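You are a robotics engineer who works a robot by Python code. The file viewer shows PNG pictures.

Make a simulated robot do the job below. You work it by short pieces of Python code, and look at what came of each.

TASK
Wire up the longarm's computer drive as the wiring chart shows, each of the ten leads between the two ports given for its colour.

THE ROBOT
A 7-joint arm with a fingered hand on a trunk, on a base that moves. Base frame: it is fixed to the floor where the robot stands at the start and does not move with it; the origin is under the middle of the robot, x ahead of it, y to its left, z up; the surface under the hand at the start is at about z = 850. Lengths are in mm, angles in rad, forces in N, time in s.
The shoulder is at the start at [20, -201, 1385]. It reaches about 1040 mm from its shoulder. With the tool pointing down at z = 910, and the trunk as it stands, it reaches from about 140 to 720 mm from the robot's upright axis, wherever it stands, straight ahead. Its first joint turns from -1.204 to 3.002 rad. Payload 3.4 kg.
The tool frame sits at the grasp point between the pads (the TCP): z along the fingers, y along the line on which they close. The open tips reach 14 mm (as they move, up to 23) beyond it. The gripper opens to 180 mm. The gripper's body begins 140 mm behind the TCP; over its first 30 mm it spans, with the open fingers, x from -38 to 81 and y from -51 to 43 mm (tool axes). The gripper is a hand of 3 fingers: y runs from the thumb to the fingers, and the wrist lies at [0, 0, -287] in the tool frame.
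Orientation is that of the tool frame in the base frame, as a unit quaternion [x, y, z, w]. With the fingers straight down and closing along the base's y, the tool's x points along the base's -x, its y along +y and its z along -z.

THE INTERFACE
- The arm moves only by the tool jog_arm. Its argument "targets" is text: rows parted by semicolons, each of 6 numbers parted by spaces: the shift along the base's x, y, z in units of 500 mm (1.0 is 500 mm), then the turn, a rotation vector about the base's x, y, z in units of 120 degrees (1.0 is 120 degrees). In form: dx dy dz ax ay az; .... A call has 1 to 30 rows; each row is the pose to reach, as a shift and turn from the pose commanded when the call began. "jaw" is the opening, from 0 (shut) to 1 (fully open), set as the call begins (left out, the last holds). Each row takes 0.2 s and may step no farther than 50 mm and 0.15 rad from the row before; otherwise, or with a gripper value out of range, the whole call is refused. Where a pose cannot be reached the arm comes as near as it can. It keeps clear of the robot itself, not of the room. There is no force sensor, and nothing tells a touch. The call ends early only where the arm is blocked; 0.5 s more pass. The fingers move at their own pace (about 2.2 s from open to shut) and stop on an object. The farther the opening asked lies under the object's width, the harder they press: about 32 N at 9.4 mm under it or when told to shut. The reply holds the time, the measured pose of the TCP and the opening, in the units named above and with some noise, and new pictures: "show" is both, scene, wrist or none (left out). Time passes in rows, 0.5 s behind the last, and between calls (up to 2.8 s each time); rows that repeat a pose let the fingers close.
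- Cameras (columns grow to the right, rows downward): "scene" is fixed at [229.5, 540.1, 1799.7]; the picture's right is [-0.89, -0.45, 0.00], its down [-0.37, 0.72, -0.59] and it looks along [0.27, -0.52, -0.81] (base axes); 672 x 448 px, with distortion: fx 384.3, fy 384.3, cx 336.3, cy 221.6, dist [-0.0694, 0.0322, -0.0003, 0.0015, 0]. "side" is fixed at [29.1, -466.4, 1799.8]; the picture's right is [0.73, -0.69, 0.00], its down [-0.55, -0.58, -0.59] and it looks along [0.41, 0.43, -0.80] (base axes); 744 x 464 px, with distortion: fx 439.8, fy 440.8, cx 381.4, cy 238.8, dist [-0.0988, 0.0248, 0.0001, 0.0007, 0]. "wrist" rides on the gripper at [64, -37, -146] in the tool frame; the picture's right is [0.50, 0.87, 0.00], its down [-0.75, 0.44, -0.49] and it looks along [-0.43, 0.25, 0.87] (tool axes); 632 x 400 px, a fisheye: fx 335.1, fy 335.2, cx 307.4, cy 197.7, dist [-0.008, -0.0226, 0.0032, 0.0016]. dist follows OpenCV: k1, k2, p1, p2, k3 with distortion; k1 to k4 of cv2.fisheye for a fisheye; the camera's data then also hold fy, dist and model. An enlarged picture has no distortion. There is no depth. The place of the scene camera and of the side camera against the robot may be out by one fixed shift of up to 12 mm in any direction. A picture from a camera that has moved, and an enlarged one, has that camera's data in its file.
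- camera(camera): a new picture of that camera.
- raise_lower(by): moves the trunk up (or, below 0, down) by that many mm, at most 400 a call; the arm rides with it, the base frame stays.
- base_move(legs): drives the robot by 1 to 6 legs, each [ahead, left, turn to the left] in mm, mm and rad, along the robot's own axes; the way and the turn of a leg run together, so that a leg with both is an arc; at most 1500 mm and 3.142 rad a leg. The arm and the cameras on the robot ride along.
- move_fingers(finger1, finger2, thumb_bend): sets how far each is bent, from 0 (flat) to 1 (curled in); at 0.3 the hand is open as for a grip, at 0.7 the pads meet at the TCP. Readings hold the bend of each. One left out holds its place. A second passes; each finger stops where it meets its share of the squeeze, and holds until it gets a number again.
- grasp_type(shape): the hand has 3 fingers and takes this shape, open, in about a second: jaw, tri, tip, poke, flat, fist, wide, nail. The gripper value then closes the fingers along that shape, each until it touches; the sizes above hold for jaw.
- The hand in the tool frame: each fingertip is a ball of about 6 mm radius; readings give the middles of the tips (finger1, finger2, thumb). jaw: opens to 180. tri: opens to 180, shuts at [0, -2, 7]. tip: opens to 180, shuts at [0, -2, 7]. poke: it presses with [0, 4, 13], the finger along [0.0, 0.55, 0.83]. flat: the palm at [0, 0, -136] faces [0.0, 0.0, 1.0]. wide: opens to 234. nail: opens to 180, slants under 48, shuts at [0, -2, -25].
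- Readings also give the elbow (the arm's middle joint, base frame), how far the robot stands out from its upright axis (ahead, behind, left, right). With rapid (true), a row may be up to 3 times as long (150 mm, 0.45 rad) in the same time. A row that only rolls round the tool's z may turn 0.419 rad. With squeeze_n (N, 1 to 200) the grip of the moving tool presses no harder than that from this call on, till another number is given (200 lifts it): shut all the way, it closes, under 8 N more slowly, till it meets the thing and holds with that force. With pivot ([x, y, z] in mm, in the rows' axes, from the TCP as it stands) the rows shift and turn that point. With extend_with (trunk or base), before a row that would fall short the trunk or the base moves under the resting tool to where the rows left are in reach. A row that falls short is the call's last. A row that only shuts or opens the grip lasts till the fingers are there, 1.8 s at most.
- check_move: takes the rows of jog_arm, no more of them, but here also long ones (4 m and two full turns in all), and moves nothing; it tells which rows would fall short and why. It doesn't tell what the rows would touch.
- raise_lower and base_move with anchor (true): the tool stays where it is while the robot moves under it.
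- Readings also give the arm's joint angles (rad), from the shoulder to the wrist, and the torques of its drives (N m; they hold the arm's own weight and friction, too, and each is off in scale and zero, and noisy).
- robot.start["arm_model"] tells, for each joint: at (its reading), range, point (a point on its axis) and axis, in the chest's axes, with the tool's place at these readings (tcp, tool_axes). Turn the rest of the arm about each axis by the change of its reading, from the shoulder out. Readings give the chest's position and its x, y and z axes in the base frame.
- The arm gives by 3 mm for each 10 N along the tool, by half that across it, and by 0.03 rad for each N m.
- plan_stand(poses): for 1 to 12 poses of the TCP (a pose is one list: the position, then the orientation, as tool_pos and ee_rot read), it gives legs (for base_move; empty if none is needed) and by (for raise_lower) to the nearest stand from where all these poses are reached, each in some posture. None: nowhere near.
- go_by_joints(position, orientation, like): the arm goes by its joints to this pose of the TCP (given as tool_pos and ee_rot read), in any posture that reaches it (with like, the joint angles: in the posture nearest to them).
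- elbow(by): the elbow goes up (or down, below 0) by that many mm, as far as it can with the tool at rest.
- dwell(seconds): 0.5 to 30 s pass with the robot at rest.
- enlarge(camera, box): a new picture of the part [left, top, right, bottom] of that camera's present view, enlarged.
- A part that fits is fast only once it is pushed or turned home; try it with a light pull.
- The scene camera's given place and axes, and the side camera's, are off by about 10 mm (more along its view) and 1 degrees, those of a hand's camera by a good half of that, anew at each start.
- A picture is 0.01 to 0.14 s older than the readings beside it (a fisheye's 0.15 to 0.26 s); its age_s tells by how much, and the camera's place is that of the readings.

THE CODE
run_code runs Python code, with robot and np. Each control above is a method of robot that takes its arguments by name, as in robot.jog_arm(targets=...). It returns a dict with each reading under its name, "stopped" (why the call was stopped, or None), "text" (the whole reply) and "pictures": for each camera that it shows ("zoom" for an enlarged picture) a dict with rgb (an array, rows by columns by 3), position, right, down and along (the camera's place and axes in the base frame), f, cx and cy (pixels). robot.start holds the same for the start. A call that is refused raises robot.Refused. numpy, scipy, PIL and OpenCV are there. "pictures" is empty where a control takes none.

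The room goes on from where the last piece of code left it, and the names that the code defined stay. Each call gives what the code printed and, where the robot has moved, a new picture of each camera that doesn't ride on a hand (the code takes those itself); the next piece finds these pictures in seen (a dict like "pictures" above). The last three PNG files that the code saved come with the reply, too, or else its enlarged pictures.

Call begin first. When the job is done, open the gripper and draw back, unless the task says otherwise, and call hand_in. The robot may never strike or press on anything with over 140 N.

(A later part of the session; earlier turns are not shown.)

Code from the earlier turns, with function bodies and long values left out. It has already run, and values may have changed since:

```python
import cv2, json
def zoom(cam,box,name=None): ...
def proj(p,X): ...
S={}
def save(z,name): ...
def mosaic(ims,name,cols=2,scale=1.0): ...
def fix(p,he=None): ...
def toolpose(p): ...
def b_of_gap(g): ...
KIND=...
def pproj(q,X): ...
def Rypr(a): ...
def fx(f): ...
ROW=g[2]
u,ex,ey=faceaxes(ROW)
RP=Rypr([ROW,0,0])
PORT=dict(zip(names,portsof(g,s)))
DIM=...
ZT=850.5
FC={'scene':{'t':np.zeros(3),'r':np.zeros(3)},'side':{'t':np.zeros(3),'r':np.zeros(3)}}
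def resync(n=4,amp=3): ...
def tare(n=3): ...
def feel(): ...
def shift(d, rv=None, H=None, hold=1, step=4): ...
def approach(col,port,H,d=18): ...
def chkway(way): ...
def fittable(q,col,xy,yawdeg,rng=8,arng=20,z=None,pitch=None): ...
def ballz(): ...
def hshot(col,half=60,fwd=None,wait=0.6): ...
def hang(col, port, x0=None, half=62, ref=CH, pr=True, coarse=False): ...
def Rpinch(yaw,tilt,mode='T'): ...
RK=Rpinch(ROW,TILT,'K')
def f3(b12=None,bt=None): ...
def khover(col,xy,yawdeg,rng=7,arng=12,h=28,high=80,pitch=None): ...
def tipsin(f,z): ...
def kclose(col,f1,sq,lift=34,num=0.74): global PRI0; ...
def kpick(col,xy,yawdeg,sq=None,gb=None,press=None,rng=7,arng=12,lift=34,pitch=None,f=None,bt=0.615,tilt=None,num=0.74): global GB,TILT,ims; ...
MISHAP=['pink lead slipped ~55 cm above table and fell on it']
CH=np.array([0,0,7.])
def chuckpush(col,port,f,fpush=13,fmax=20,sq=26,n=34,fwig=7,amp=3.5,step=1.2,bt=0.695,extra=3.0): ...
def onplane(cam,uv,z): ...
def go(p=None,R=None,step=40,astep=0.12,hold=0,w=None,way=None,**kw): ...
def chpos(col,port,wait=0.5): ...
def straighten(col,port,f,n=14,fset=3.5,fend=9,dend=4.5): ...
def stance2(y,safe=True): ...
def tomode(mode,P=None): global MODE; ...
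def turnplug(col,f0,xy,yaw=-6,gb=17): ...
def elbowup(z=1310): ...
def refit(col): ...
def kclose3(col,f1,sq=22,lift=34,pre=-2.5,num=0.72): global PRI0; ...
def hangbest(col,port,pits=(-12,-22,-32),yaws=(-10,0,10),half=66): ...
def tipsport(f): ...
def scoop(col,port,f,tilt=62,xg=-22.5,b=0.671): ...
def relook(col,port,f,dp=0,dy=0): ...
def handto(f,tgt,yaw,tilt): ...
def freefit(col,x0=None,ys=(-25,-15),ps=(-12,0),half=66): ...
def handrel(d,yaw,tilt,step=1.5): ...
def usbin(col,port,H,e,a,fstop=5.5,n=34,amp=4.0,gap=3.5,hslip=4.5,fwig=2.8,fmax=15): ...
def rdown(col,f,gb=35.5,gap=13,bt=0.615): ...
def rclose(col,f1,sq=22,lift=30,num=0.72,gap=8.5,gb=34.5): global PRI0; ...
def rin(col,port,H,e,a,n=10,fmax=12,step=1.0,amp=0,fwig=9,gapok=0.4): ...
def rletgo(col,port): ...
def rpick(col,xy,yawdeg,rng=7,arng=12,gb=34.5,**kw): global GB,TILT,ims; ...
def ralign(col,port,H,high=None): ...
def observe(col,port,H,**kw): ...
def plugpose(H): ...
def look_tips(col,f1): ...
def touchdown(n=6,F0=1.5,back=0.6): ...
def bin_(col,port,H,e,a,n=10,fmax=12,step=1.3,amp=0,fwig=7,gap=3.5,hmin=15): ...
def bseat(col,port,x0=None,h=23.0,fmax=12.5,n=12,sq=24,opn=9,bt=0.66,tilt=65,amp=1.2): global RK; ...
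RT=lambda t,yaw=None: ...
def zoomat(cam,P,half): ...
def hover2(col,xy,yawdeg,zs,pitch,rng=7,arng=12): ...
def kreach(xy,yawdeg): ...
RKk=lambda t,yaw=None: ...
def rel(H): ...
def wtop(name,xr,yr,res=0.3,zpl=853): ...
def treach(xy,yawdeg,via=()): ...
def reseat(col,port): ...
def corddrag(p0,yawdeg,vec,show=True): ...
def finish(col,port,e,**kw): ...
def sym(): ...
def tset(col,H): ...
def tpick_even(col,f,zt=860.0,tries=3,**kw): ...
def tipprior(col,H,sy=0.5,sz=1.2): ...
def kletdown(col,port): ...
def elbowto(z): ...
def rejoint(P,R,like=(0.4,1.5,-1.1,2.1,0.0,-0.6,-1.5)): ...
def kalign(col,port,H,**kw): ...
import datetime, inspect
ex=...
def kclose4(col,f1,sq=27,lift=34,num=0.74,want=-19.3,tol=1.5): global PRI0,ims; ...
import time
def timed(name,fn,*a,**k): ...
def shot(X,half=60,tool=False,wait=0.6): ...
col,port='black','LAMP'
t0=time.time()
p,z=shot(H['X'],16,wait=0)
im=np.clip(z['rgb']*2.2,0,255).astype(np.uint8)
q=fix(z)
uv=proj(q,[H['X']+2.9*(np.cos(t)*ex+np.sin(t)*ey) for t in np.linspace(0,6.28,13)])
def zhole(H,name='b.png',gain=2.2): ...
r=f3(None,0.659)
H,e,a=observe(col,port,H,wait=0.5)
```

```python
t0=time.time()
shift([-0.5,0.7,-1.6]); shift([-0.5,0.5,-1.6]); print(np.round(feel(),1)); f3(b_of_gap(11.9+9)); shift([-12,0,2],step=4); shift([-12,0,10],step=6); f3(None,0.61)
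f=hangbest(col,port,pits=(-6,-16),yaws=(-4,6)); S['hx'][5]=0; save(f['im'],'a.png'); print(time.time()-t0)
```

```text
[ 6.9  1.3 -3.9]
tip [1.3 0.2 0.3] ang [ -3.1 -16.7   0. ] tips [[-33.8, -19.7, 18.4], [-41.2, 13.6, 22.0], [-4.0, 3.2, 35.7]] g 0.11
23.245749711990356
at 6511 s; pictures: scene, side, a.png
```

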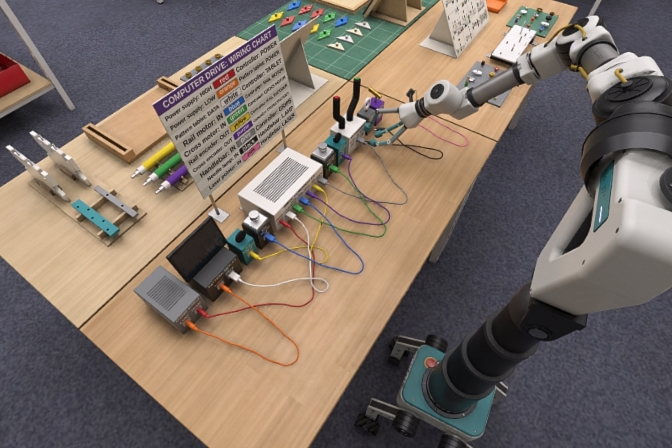

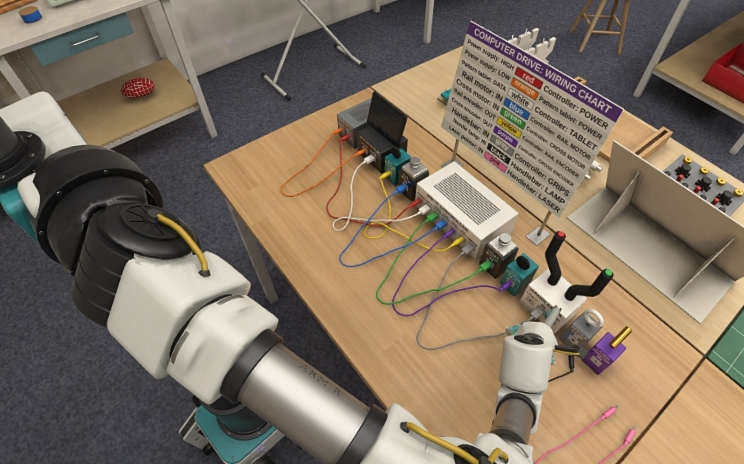

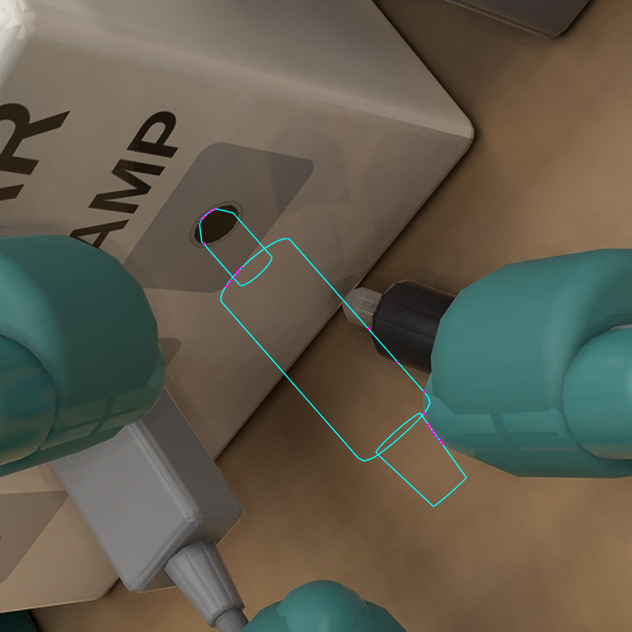

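```python
MISHAP.append('black plug fell 4 cm from LAMP mouth'); t0=time.time()
shift([-30,0,30],step=15); go(np.array([530,-300,1000.]),RKk(54,-10))
def qmap(name,xr,yr,res=0.5,cam='side'):
    xs=np.arange(xr[1],xr[0],-res); ys=np.arange(yr[1],yr[0],-res); X=np.stack(np.broadcast_arrays(xs[:,None],ys[None,:],855.),-1)
    q=fix(seen[cam],FC[cam]); uv=proj(q,X.reshape(-1,3)); H_,W_=seen[cam]['rgb'].shape[:2]; lo=np.clip(uv.min(0),0,None); hi=np.minimum(uv.max(0),[W_,H_])
    z=zoom(cam,[lo[0],lo[1],hi[0],hi[1]]); u2=pproj(fix(z,FC[cam]),X).astype(np.float32); im=cv2.remap(z['rgb'],u2[...,0],u2[...,1],cv2.INTER_CUBIC)
    for v in range(-1000,1000,40):
        i=int(round((xr[1]-v)/res)); j=int(round((yr[1]-v)/res))
        if 0<=i<im.shape[0]: cv2.putText(im,str(v),(2,i+4),0,0.38,(255,255,255),1)
        if 0<=j<im.shape[1]: cv2.putText(im,str(v),(j-14,11),0,0.38,(255,255,255),1)
        for v2 in range(-1000,1000,40):
            j=int(round((yr[1]-v2)/res))
            if 0<i<im.shape[0]-1 and 0<j<im.shape[1]-1: im[i-1:i+2,j]=255; im[i,j-1:j+2]=255
    if name: save(im,name)
    return im
mosaic([qmap(None,(250,680),(-720,-320),0.6,c) for c in ('side','scene')],'a.png'); print(time.time()-t0)
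```

```text
13.000472068786621
at 6515 s; pictures: scene, side, a.png
```

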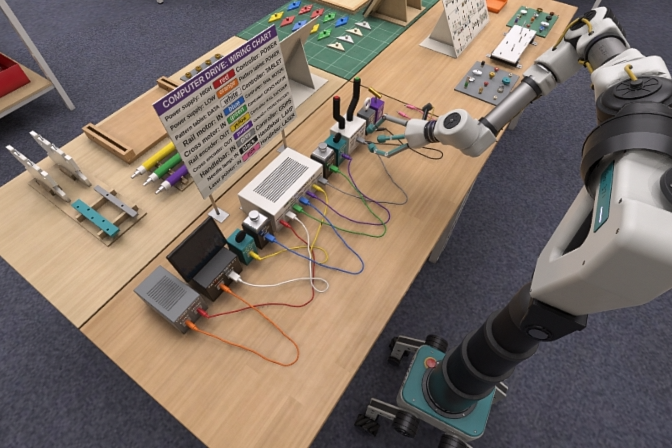

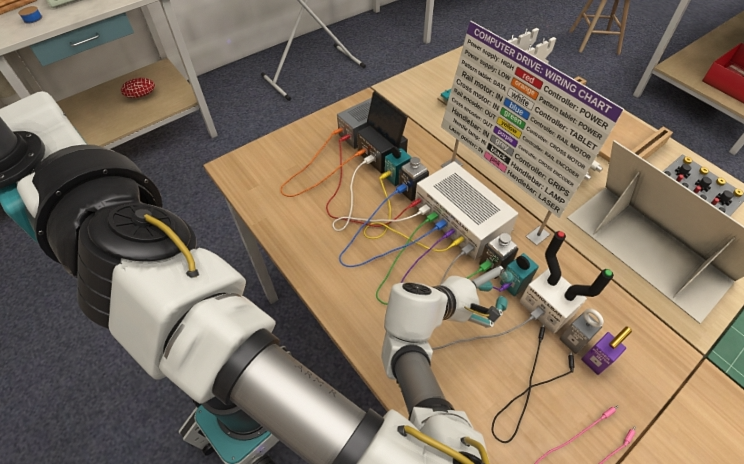

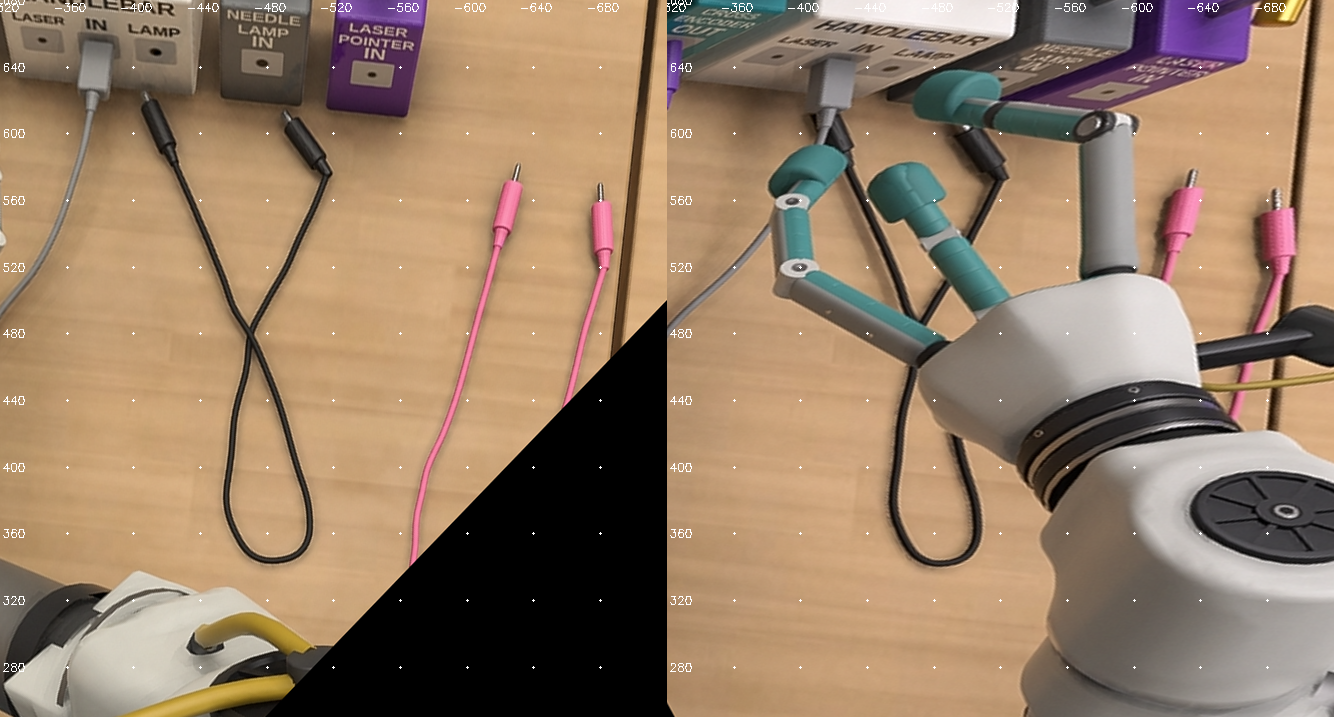

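```python
t0=time.time()
def kdrag(p0,yaw,p1,tilt=38,gap=16,yaw1=None):
    m=np.array([0,4.5,7.]); R=RKk(tilt,yaw); P=np.r_[p0,ZT+8.]-R.apply(m); R1=RKk(tilt,yaw if yaw1 is None else yaw1); P1=np.r_[p1,ZT+11.]-R1.apply(m)
    t=chkway([(P+[0,0,50],R),(P,R),(P1,R1),(P1+[0,0,50],R1)]); assert t.startswith('every'),t
    go(P+[0,0,40],R); f3(b_of_gap(gap),0.56); go(P+[0,0,6],R,step=10,hold=1); tare(1)
    for i in range(6):
        go(S['p']+[0,0,-1.5],hold=1); F=feel()
        if F[2]<-2.5: break
    print(np.round(F,1),ballz()-ZT); go(hold=1,squeeze_n=8); r=f3(0.705); print(r['fingertips'][:2])
    go(P1,R1,step=10,hold=1); f3(b_of_gap(gap+6)); go(P1+[0,0,50],step=15)
kdrag((480.5,-472),0,(418,-432))
go(np.array([500,-300,980.]),RKk(54,-10))
qmap('a.png',(250,680),(-640,-320),0.6,'side'); print(time.time()-t0)
```

```text
[ 4.2  0.2 -4.4] [9.51 9.96]
[[7.6, 4.3, 8.3], [-8.4, 3.8, 8.3]]
46.5502712726593
at 6532 s; pictures: scene, side, a.png
```

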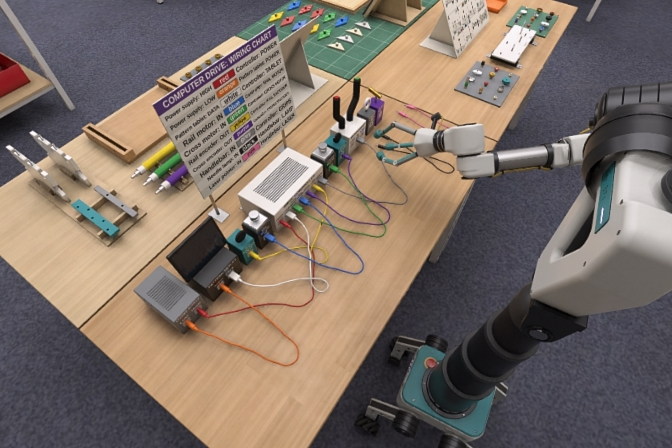

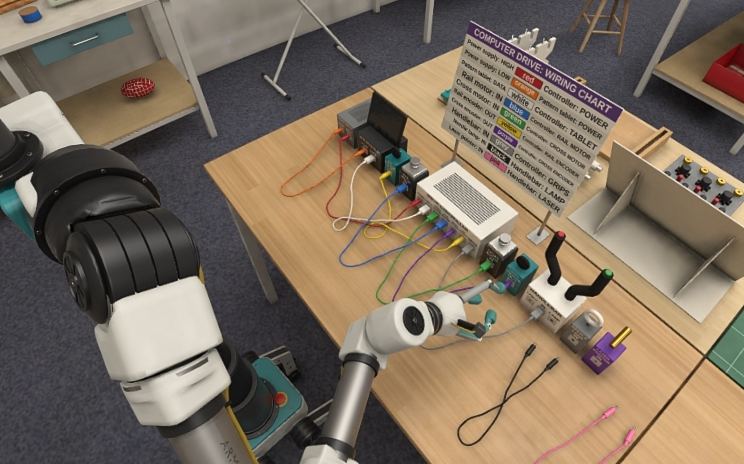

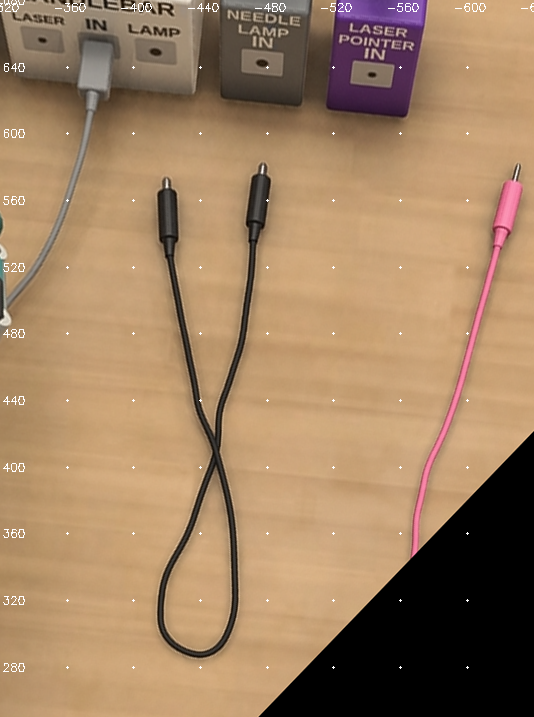

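```python
t0=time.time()
stance2(15); col,port='black','NL'; GB=19.5; TILT=np.radians(56); print(S['last']['joint angles'],kreach((573,-477),-8))
f=khover(col,(571,-479),-8,rng=6,arng=8,high=55)
H=kpick(col,f['o'][:2],np.degrees(f['x'][3]),gb=19.5,sq=16,tilt=56,f=f); print(sym(),S['last']['joint angles'],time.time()-t0,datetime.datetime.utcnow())
```

```text
base [-3.5, 14.3, -0.002] tool [493.4, -379.2, 984.3] elbow [-69.7, -465.9, 1173.1]
[-0.471, 0.853, -0.18, 2.155, -0.209, -0.817, -2.016] every row is in reach
hover [ 568.4  -478.59  856.45] ypr [-7.83  0.05 -0.  ] good 0.60 rms 0.36 sync [ 0.69 -1.56 -0.56] elbow [-36.4, -467.2, 1161.5]
Traceback (most recent call last):
  File "code438", line 4, in <module>
    H=kpick(col,f['o'][:2],np.degrees(f['x'][3]),gb=19.5,sq=16,tilt=56,f=f); print(sym(),S['last']['joint angles'],time.time()-t0,datetime.datetime.utcnow())
  File "code120", line 17, in kpick
    b0=b_of_gap(w+(5.5 if rd else 7)); f1=kdown(col,f,b0=b0,press=press or (7.5 if rd else 6),bt=bt); ims.append(f1['im'])
                                          ~~~~~^^^^^^^^^^^^^^^^^^^^^^^^^^^^^^^^^^^^^^^^^^^^^^^^^^^^^
  File "code119", line 27, in kdown
    go(S['p']+[0,0,-1],hold=1); F=feel(); s+=' %.1f'%F[2]
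    ~~^^^^^^^^^^^^^^^^^^^^^^^^
  File "code229", line 8, in go
    if zl<ZT+1.0 and zl<zn-0.1: raise Exception('fingertips below table %.1f'%zl)
                                ^^^^^^^^^^^^^^^^^^^^^^^^^^^^^^^^^^^^^^^^^^^^^^^^^
Exception: fingertips below table 851.5
at 6561 s; pictures: scene, side, 13849_zoom.png, 13856_zoom.png
```

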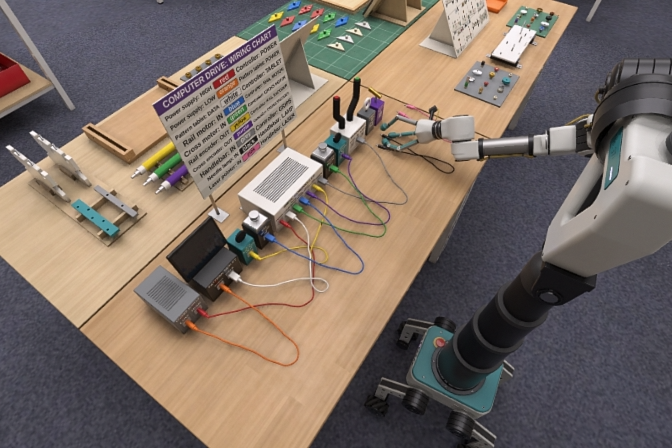

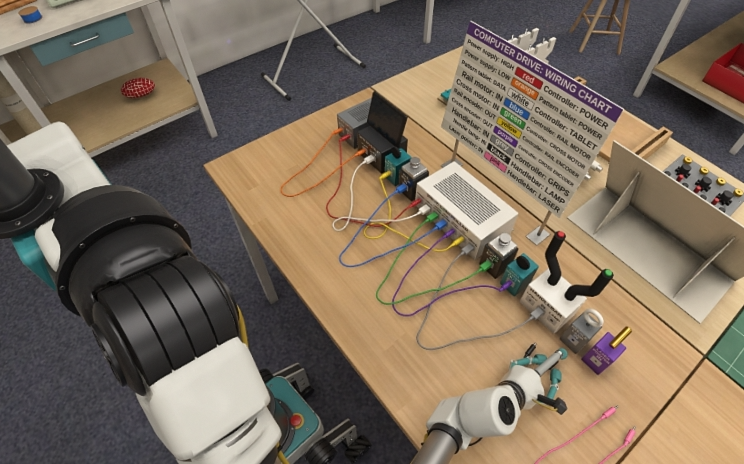

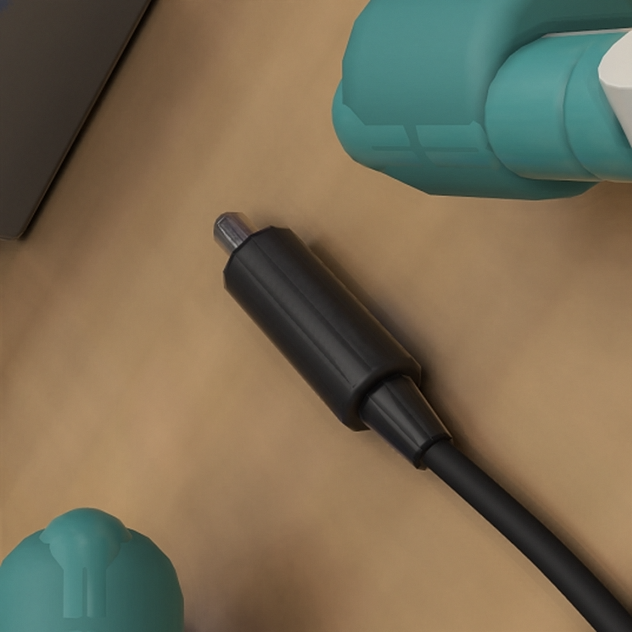

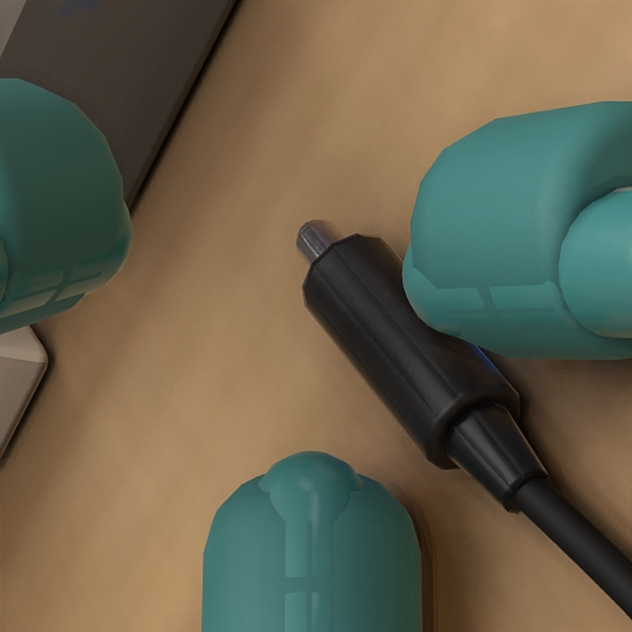

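```python
t0=time.time(); print(np.round(feel(),1),ballz()-ZT)
p,z=hshot(col); f1=fittable(fix(z),col,f['o'][:2],np.degrees(f['x'][3]),rng=3,arng=4,z=f['o'][2]); T=tipsin(f1,z)[:2]; print(fx(f1),np.round(T,1).tolist()); ims=[f1['im']]
assert f1['good']>0.3 and -23.5<T[:,0].mean()<-17 and abs(T[:,1].mean())<2.5
H=kclose(col,f1,16); mosaic(ims,'a.png',cols=3,scale=0.7); print(sym(),S['last']['joint angles'],time.time()-t0)
```

```text
[ 1.3  0.3 -7.1] [2.02 1.95]
[ 569.07 -478.94  856.44] ypr [-7.9  -0.01  0.01] good 0.66 rms 0.54 [[-23.7, -15.0, 0.8], [-21.7, 15.0, 0.7]]
closed [[9.8, 3.1, 5.4], [-10.2, 3.8, 6.5]] [ 0.8  0.7 -2.4]
held [22.25 -0.43  2.03] ypr [-2.23 -2.74 -0.  ] good 0.59 rms 0.46 [0.4 1. ] balls [1.  0.3 2.9] [[9.7, 4.1, 6.0], [-10.2, 3.8, 6.5]] [0.68, 0.68]
True [-0.314, 0.829, -0.211, 1.707, -0.185, -0.417, -2.054] 28.181787252426147
at 6567 s; pictures: scene, side, a.png
```

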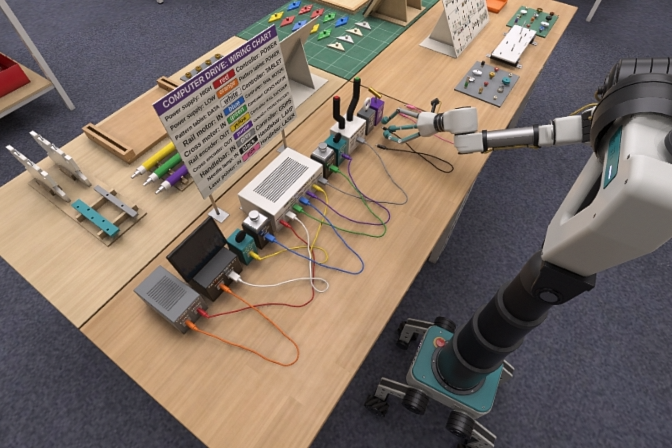

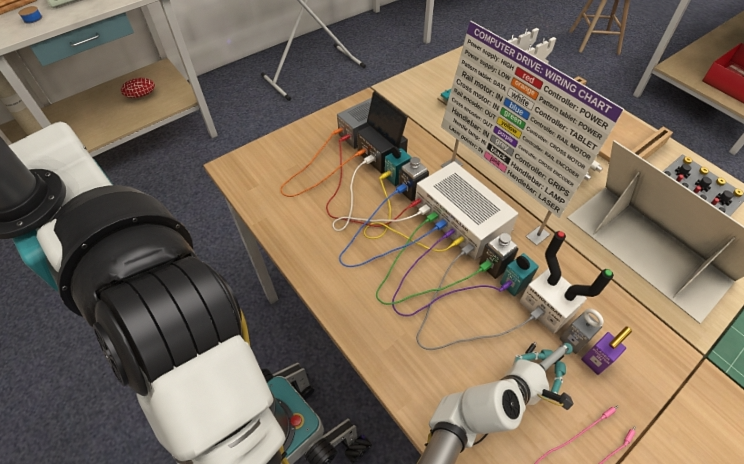

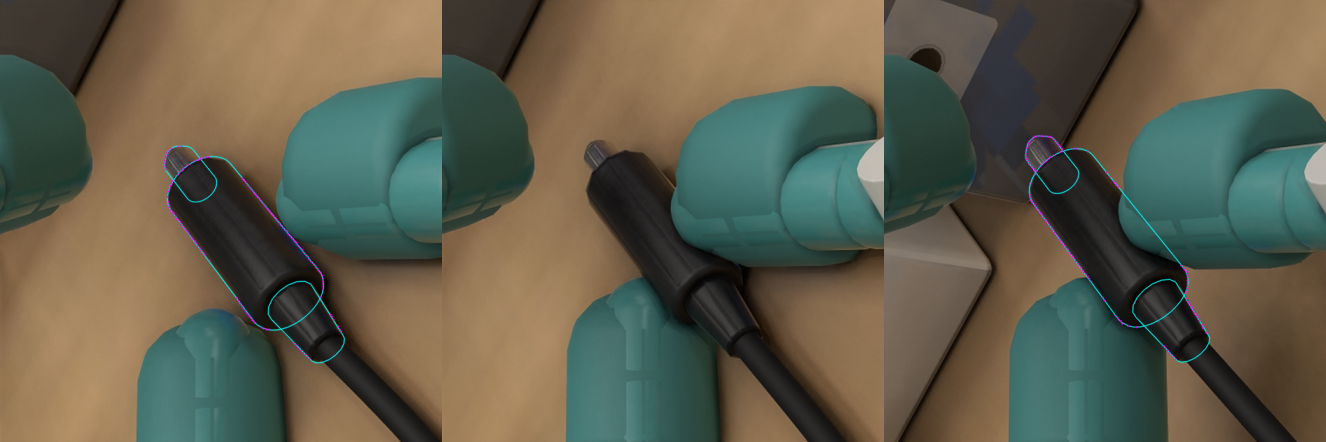

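```python
t0=time.time()
def ralign(col,port,H,bt=0.635,high=None):
    f3(None,bt); P,R=approach(col,port,H,d=12); Rc=Rpinch(ROW,np.radians(72),'K')
    way=[] if high is None else [(np.r_[S['p'][:2],high],S['R']),(np.r_[P[:2]-30*u[:2],high],R)]
    way+=[(P-12*u+[0,0,3],R)]; t=chkway(way+[(P+18*u,R),(PORT[port]-60*u+[0,0,30],Rc),(PORT[port]-20*u,Rc)]); assert t.startswith('every'),t
    go(way=way,step=14,astep=0.07); go(P,R,step=6,hold=1); resync(2); tare(2); H=tipprior(col,H,0.4,0.8); H['pri']=(H['pri'][0],H['pri'][1]-0.7,0.4,0.8)
    H,e,a=observe(col,port,H,coarse=True)
    for s_ in (-5.5,-2.2):
        shift([s_-e[0],-e[1],-e[2]],np.radians([0,-a[1],-a[0]]) if max(abs(a[0]),abs(a[1]))>1.5 else None,H); H,e,a=observe(col,port,H,wait=0.5)
    return H,e,a
def feed(col,port,H,e,a,n=10,fmax=6.5,target=3.0,slip=3.0,step=1.1):
    l=DIM[KIND[col]]['l']; H['pri']=(H['at'][0],H['at'][1],0.3,0.3); h0=H['x'][0]; z0=H['at'][1]; F0=H['F'][0]
    for i in range(n):
        L=H['x'][0]+l; F=H['F'][0]-F0
        if e[0]<0.2 and F<2.5: d=[1.0,-0.6*e[1],-0.6*e[2]]
        else: da=np.radians([-0.5*a[0],np.clip(-0.5*a[1],-2,2)]); d=[step,-da[0]*L,da[1]*L]; H['x'][3:5]+=0.5*da
        shift(d); H,e,a=observe(col,port,H,pin=e[0]<-1.5,pr=False,wait=0.5); F=H['F'][0]-F0; T=np.array(S['last']['fingertips'])
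        print(' [%.1f %.1f %.1f a%.0f,%.0f h%.1f z%.1f F%.1f ty%.1f]'%(*e,*a[:2],H['x'][0],H['at'][1],F,T[:2,1].mean()),end='')
        if e[0]>target or F>fmax or h0-H['x'][0]>slip or H['at'][1]<z0-1.8 or H['good']<0.3 or abs(a[0])>8 or abs(a[1])>8: break
    print(); save(H['im'],'a.png'); zhole(H); return H,e,a
H,e,a=ralign(col,port,H)
H,e,a=feed(col,port,H,e,a,slip=2.0); print(time.time()-t0)
```

```text
e [-9.8  -6.23  5.4 ] ang [-8.2  0.6 -0.4] hand 21.7 [-1.3  3.9] [-10.7  -2. ] g 0.55 ncc 0.90 F [ 1.2  0.1 -0.8]
e [-5.63 -0.57  0.52] ang [-0.4 -0.2 -0.5] hand 21.6 [-1.3  3.9] [-11.   -2.1] g 0.49 ncc 0.86 F [ 4.2  0.1 -2.7]
e [-2.47  0.52  0.01] ang [-0.5 -0.2 -0.5] hand 21.6 [-1.3  3.9] [-11.1  -2.1] g 0.49 ncc 0.85 F [-0.6 -0.8  1.2]
 [-1.3 0.1 -0.2 a-1,-0 h21.6 z3.9 F4.1 ty2.2] [-0.0 0.7 -0.6 a1,1 h21.7 z3.9 F2.0 ty2.5] [0.3 0.7 -0.7 a1,2 h21.6 z3.9 F3.4 ty2.5] [1.6 1.9 -2.4 a3,4 h22.5 z3.9 F4.7 ty2.3] [2.0 2.0 -2.5 a2,3 h21.6 z4.0 F7.2 ty2.3]
tips in port [[-27.5, -8.1, -3.3], [-27.8, 10.3, 2.5], [-11.9, 5.0, 17.8]] ray [ 0.63  0.44 -0.64] [ 6.6 -0.1 -1.9]
76.40155792236328
at 6581 s; pictures: scene, side, a.png, b.png
```

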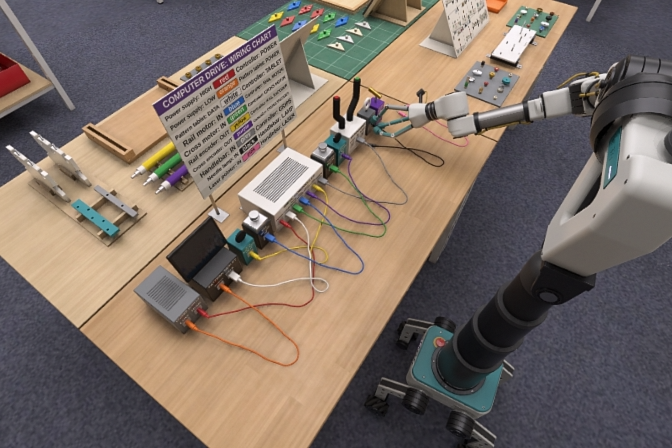

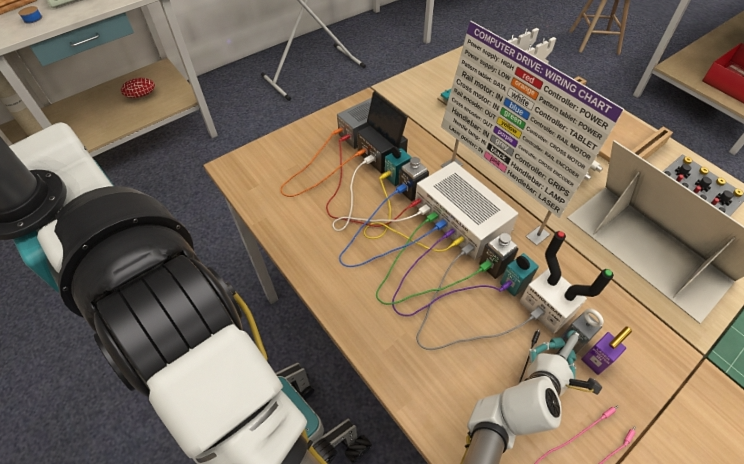

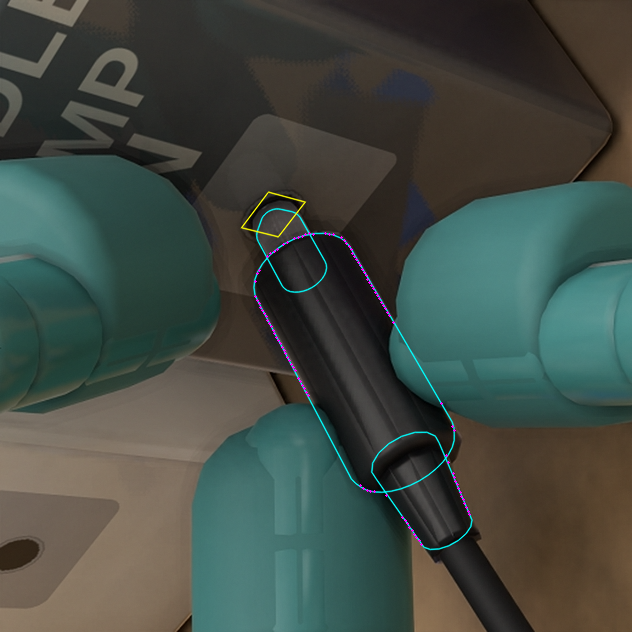

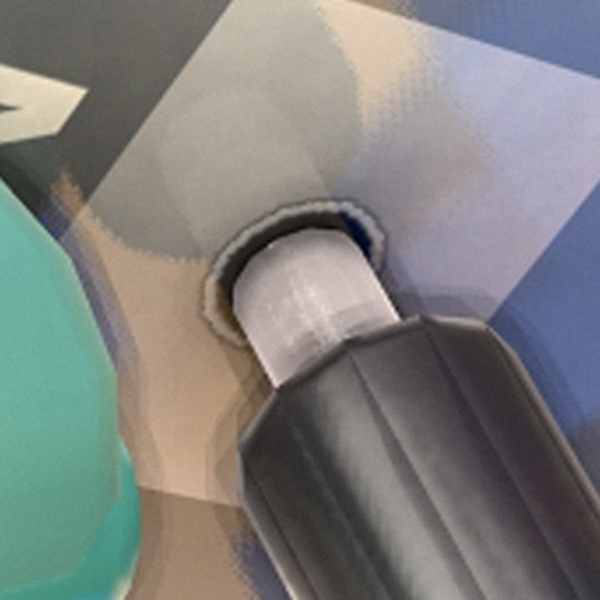

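```python
t0=time.time()
def zh(X,gain=2.2):
    p,z=shot(X,14,wait=0.5); im=np.clip(z['rgb']*gain,0,255).astype(np.uint8); im=cv2.resize(im[216:446,216:446],None,fx=2,fy=2,interpolation=cv2.INTER_CUBIC)
    tp,tR=toolpose(z); print(np.round([RP.inv().apply(tp+tR.apply(t)-X) for t in S['last']['fingertips']],1).tolist(),np.round(feel(),1),S['last']['fingertips'][:2]); return im
ims=[]
for d in [(0,-0.9,1.2),(0.2,-0.9,1.2)]:
    shift(list(d)); ims.append(zh(H['X']))
mosaic(ims,'a.png',cols=3); print(time.time()-t0)
```

```text
[[-28.0, -8.8, -0.1], [-28.2, 9.6, 5.7], [-12.4, 4.3, 20.9]] [ 4.9 -0.8 -0.7] [[10.2, 5.6, 6.0], [-7.9, -1.0, 5.1]]
[[-26.6, -9.9, 1.4], [-26.8, 8.5, 7.3], [-11.0, 3.3, 22.5]] [ 3.8 -0.5 -0.3] [[10.2, 5.6, 6.0], [-7.9, -1.0, 5.1]]
11.21430253982544
at 6583 s; pictures: scene, side, a.png
```

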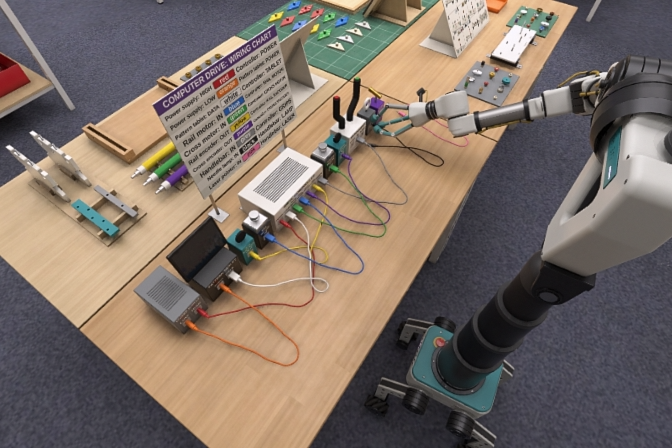

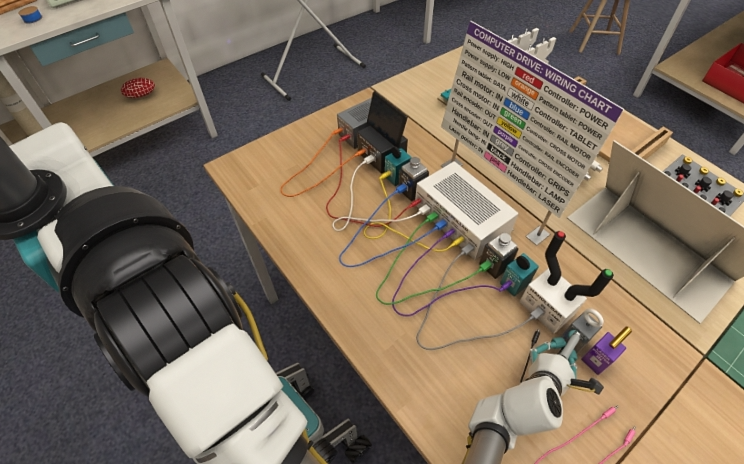

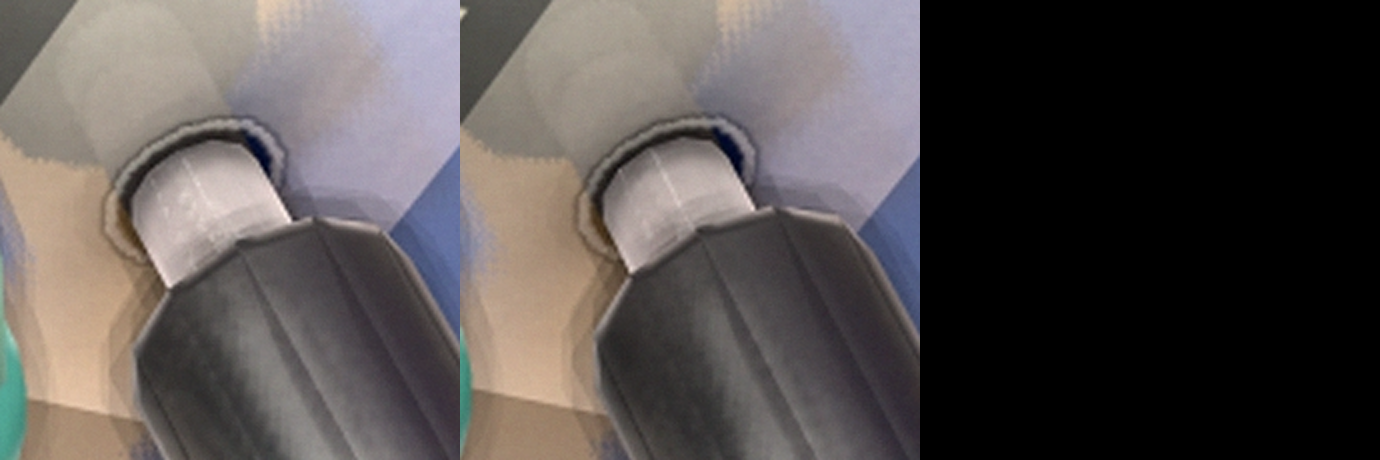

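```python
t0=time.time(); ims=[]
shift([1.0,0.3,-1.8]); print(np.round(feel(),1)); shift([0.9,0.2,-1.8]); ims.append(zh(H['X']))
shift([0.5,0,-1.6]); shift([0.3,0,-1.5]); ims.append(zh(H['X']))
f3(b_of_gap(11.9+9)); ims.append(zh(H['X']))
mosaic(ims,'a.png',cols=3); print(time.time()-t0)
```

```text
[ 7.6  0.  -2.1]
[[-27.3, -8.9, -2.9], [-26.5, 9.4, 3.8], [-10.7, 4.2, 19.0]] [ 8.2 -0.4 -2. ] [[10.0, 6.8, 5.7], [-7.9, -1.0, 5.1]]
[[-25.8, -9.3, -6.0], [-25.8, 9.2, 0.4], [-10.0, 3.9, 15.6]] [ 7.4 -0.4 -2.5] [[10.2, 6.1, 6.1], [-7.9, -1.0, 5.1]]
[[-24.5, -17.5, -10.0], [-29.8, 16.8, -10.3], [-8.3, 3.5, 15.4]] [ 2.3 -0.6 -0.8] [[17.8, 10.3, 7.0], [-16.8, 9.9, 8.0]]
20.64555525779724
at 6588 s; pictures: scene, side, a.png
```

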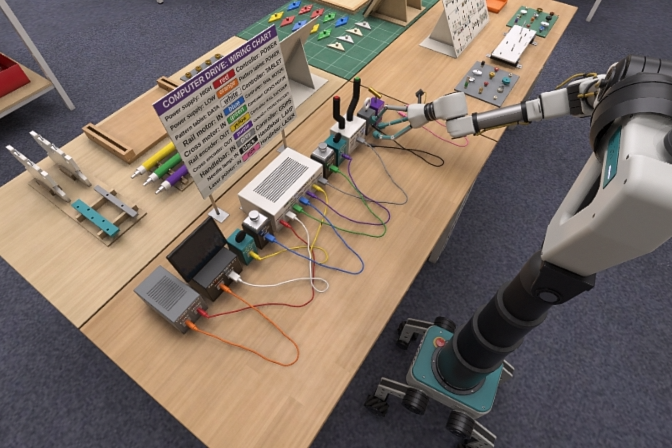

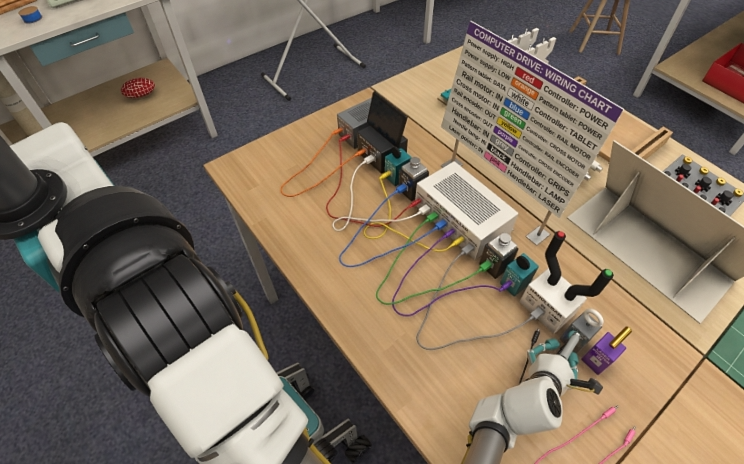

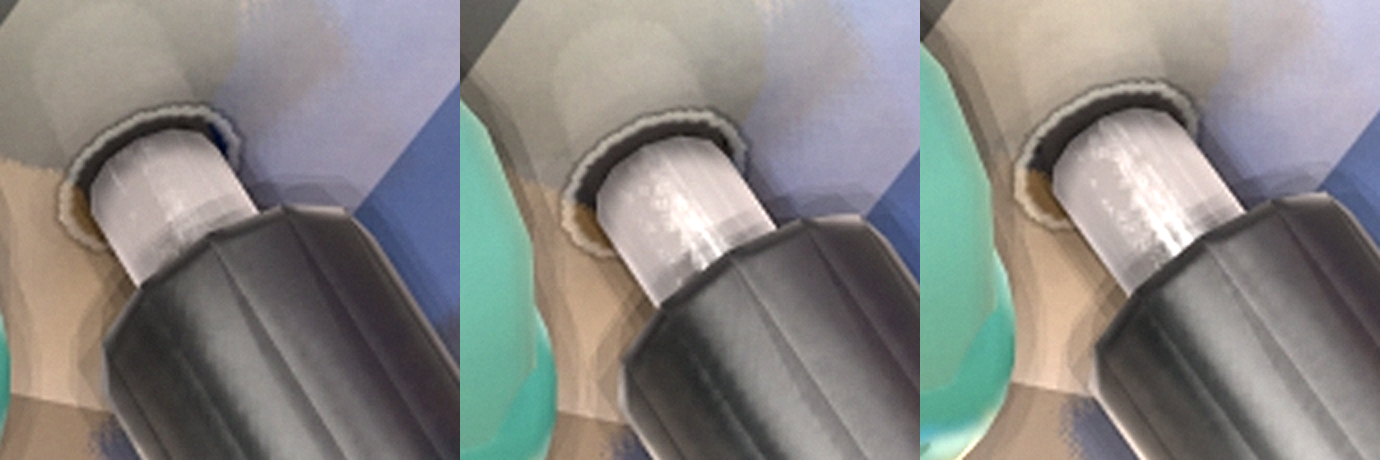

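```python
t0=time.time(); COPEN=(0.645,0.62)
shift([-10,0,3],step=4); f3(*COPEN)
f=hangbest(col,port,pits=(-10,-20),yaws=(-3,6)); S['hx'][5]=0; save(f['im'],'b.png'); assert f['good']>0.3
def chuckin2(col,port,beta=18,xg=-22.5):
    global RK
    x0=np.array(S['hx'],float); RK=Rpinch(ROW,np.radians(90-beta),'K'); pp=lambda x,d:x[:3]+Rypr(x[3:]).apply(d)
    off=f['X']-PORT[port]
    go(PORT[port]+off+RP.apply(pp(x0,[-36,0,3]))-RK.apply(CH),RK,step=5,astep=0.05,hold=1)
    g=hang(col,port,x0,half=60,coarse=True)
    def to(g,d,k=1.0):
        tp,tR=toolpose(g['z']); return shift(k*RP.inv().apply(g['o']+g['R'].apply(d)-(tp+tR.apply(CH))),step=5)
    assert g['good']>0.3
    to(g,[xg,0,0]); g=hang(col,port,half=60); to(g,[xg,0,0],0.7); g=hang(col,port,half=60); tare(2); return g
f=chuckin2(col,port); save(f['im'],'a.png'); print(time.time()-t0)
```

```text
tip [ 2.2  0.2 -0.2] ang [ -2.  -15.8  -4.8] tips [[-27.6, -18.4, -0.3], [-33.9, 15.4, 4.0], [-4.4, 1.9, 22.3]] g 0.71
depth -0.1 ang [  0.9 -12.1  -0. ] tips [[-39.0, -13.9, -9.0], [-37.5, 20.7, -9.5], [-20.4, 4.0, 19.2]] g 0.56 ncc 0.96 F [-3.7  4.9 -2.2]
depth 0.4 ang [  0.  -13.4  -0.2] tips [[-28.0, -18.1, -7.7], [-27.0, 16.5, -7.9], [-9.1, -0.2, 20.2]] g 0.66 ncc 0.82 F [-0.5  4.3 -3. ]
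depth 0.5 ang [ -0.1 -13.4  -0.2] tips [[-27.8, -18.2, -8.3], [-26.8, 16.4, -8.6], [-8.8, -0.2, 19.5]] g 0.63 ncc 0.82 F [ 0.8  4.6 -3.6]
34.149611711502075
at 6597 s; pictures: scene, side, b.png, a.png
```

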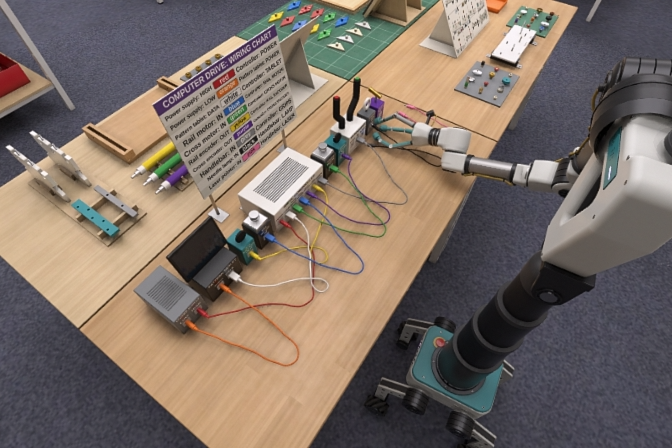

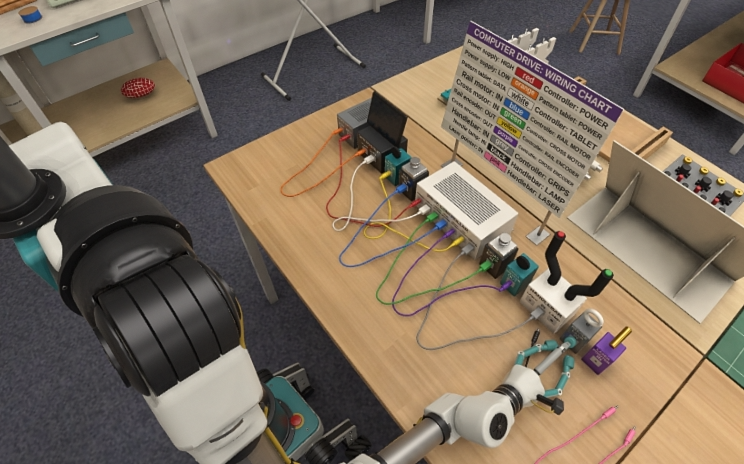

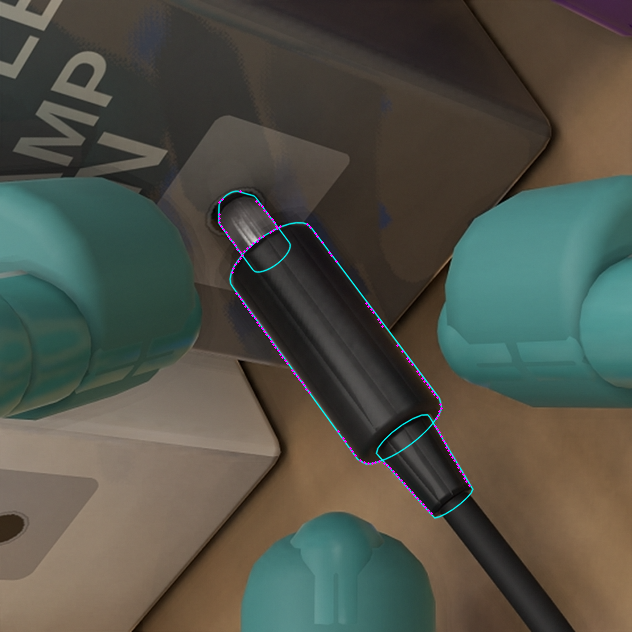

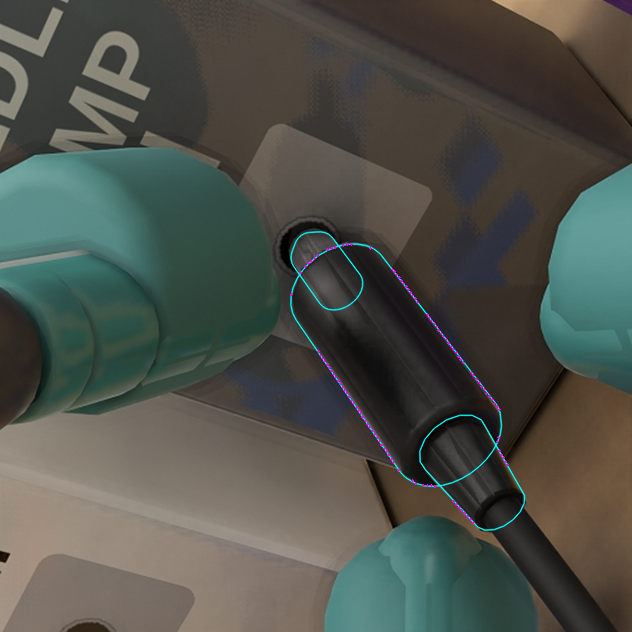

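```python
t0=time.time(); f['depth']=max(f['depth'],1.5)
f=chuckpush(col,port,f,n=36,extra=1.8); print(time.time()-t0, S['last']['elbow'])
```

```text
grip [[10.7, 6.0, 7.4], [-8.6, 5.3, 5.3], [-0.3, -8.7, 7.1]] [-2.   0.  -1.8]
POP
gap0 7.8  [-0.0 -0.0 -6.7|-1,-1] [-0.4 -0.1 -5.1|1,-1] [0.0 0.2 -4.4|1,1] [0.8 -0.0 -3.1|1,1] [0.7 0.2 -1.4|4,0] [1.9 -0.1 -1.8|4,1] [2.3 0.0 -0.2|5,0] [3.2 -0.3 -0.7|7,-0] [4.4 0.1 -0.5|6,0] [7.2 0.1 6.1|3,-2]
[[6.6, 0.2, 4.3], [-6.7, 0.9, 3.8], [0.4, -4.6, 6.2]]
depth 1.5 ang [ 2.3 -5.8 -0. ] tips [[-33.5, -16.0, 2.2], [-31.0, 18.6, 1.8], [-18.8, 1.1, 33.2]] g 0.58 ncc 0.96 F [-2.1 -0.4  1.2]
GAP 7.8
91.60729813575745 [-35.3, -349.0, 1080.5]
at 6615 s; pictures: scene, side, a.png
```

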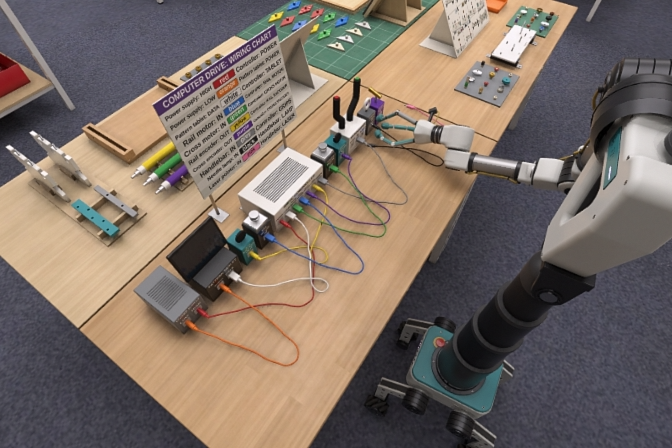

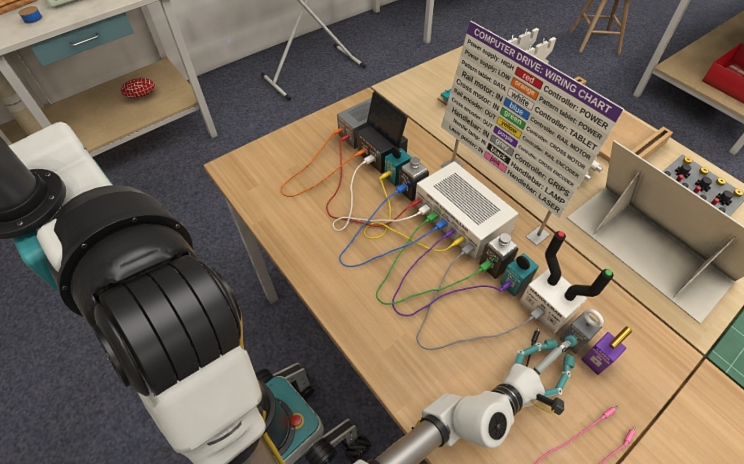

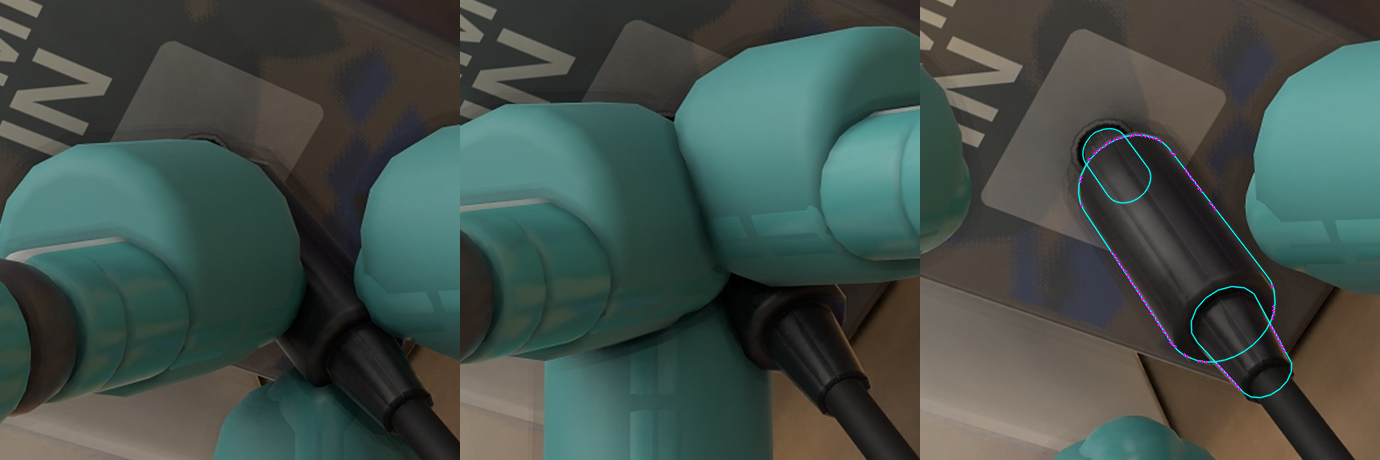

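```python
t0=time.time()
def regrab(col,port,g,xg=-23.5,dz=-0.8):
    def to(g,d,k=1.0):
        tp,tR=toolpose(g['z']); return shift(k*RP.inv().apply(g['o']+g['R'].apply(d)-(tp+tR.apply(CH))),step=5)
    to(g,[-34,0,dz]); to_=None; g=hang(col,port,half=60,wait=None) if False else hang(col,port,half=60)
    to(g,[xg,0,dz]); g=hang(col,port,half=60); to(g,[xg,0,dz],0.7); tare(2); return g
f=regrab(col,port,f); f['depth']=max(f['depth'],2.0)
f=chuckpush(col,port,f,n=30,extra=1.8,bt=0.683,fwig=5.5); print(time.time()-t0)
```

```text
depth 1.4 ang [ 2.3 -5.9 -0. ] tips [[-39.3, -17.5, -9.3], [-36.8, 17.1, -9.7], [-24.5, -0.5, 21.7]] g 0.61 ncc 0.93 F [-2.5 -0.1  0.8]
depth 1.5 ang [ 2.2 -6.   0. ] tips [[-29.1, -17.1, -10.4], [-26.6, 17.5, -10.8], [-14.3, -0.0, 20.6]] g 0.70 ncc 0.81 F [-1.6 -0.3  1. ]
grip [[4.5, 4.0, 4.4], [-3.4, 3.8, 2.5], [-0.7, -14.9, 7.8]] [ 2.   0.2 -2.6]
POP
gap0 7.2  [-0.0 -1.0 -0.4|1,-2]
[[4.5, 4.0, 4.4], [-3.4, 3.8, 2.5], [-0.7, -14.9, 7.8]]
depth 3.3 ang [3.4 0.4 0.1] tips [[-44.0, -14.1, -8.4], [-41.0, 19.8, -9.1], [-31.7, 1.5, 24.2]] g 0.60 ncc 0.94 F [-3.  -0.1  1. ]
GAP 6.0
46.94215250015259
at 6629 s; pictures: scene, side, a.png
```

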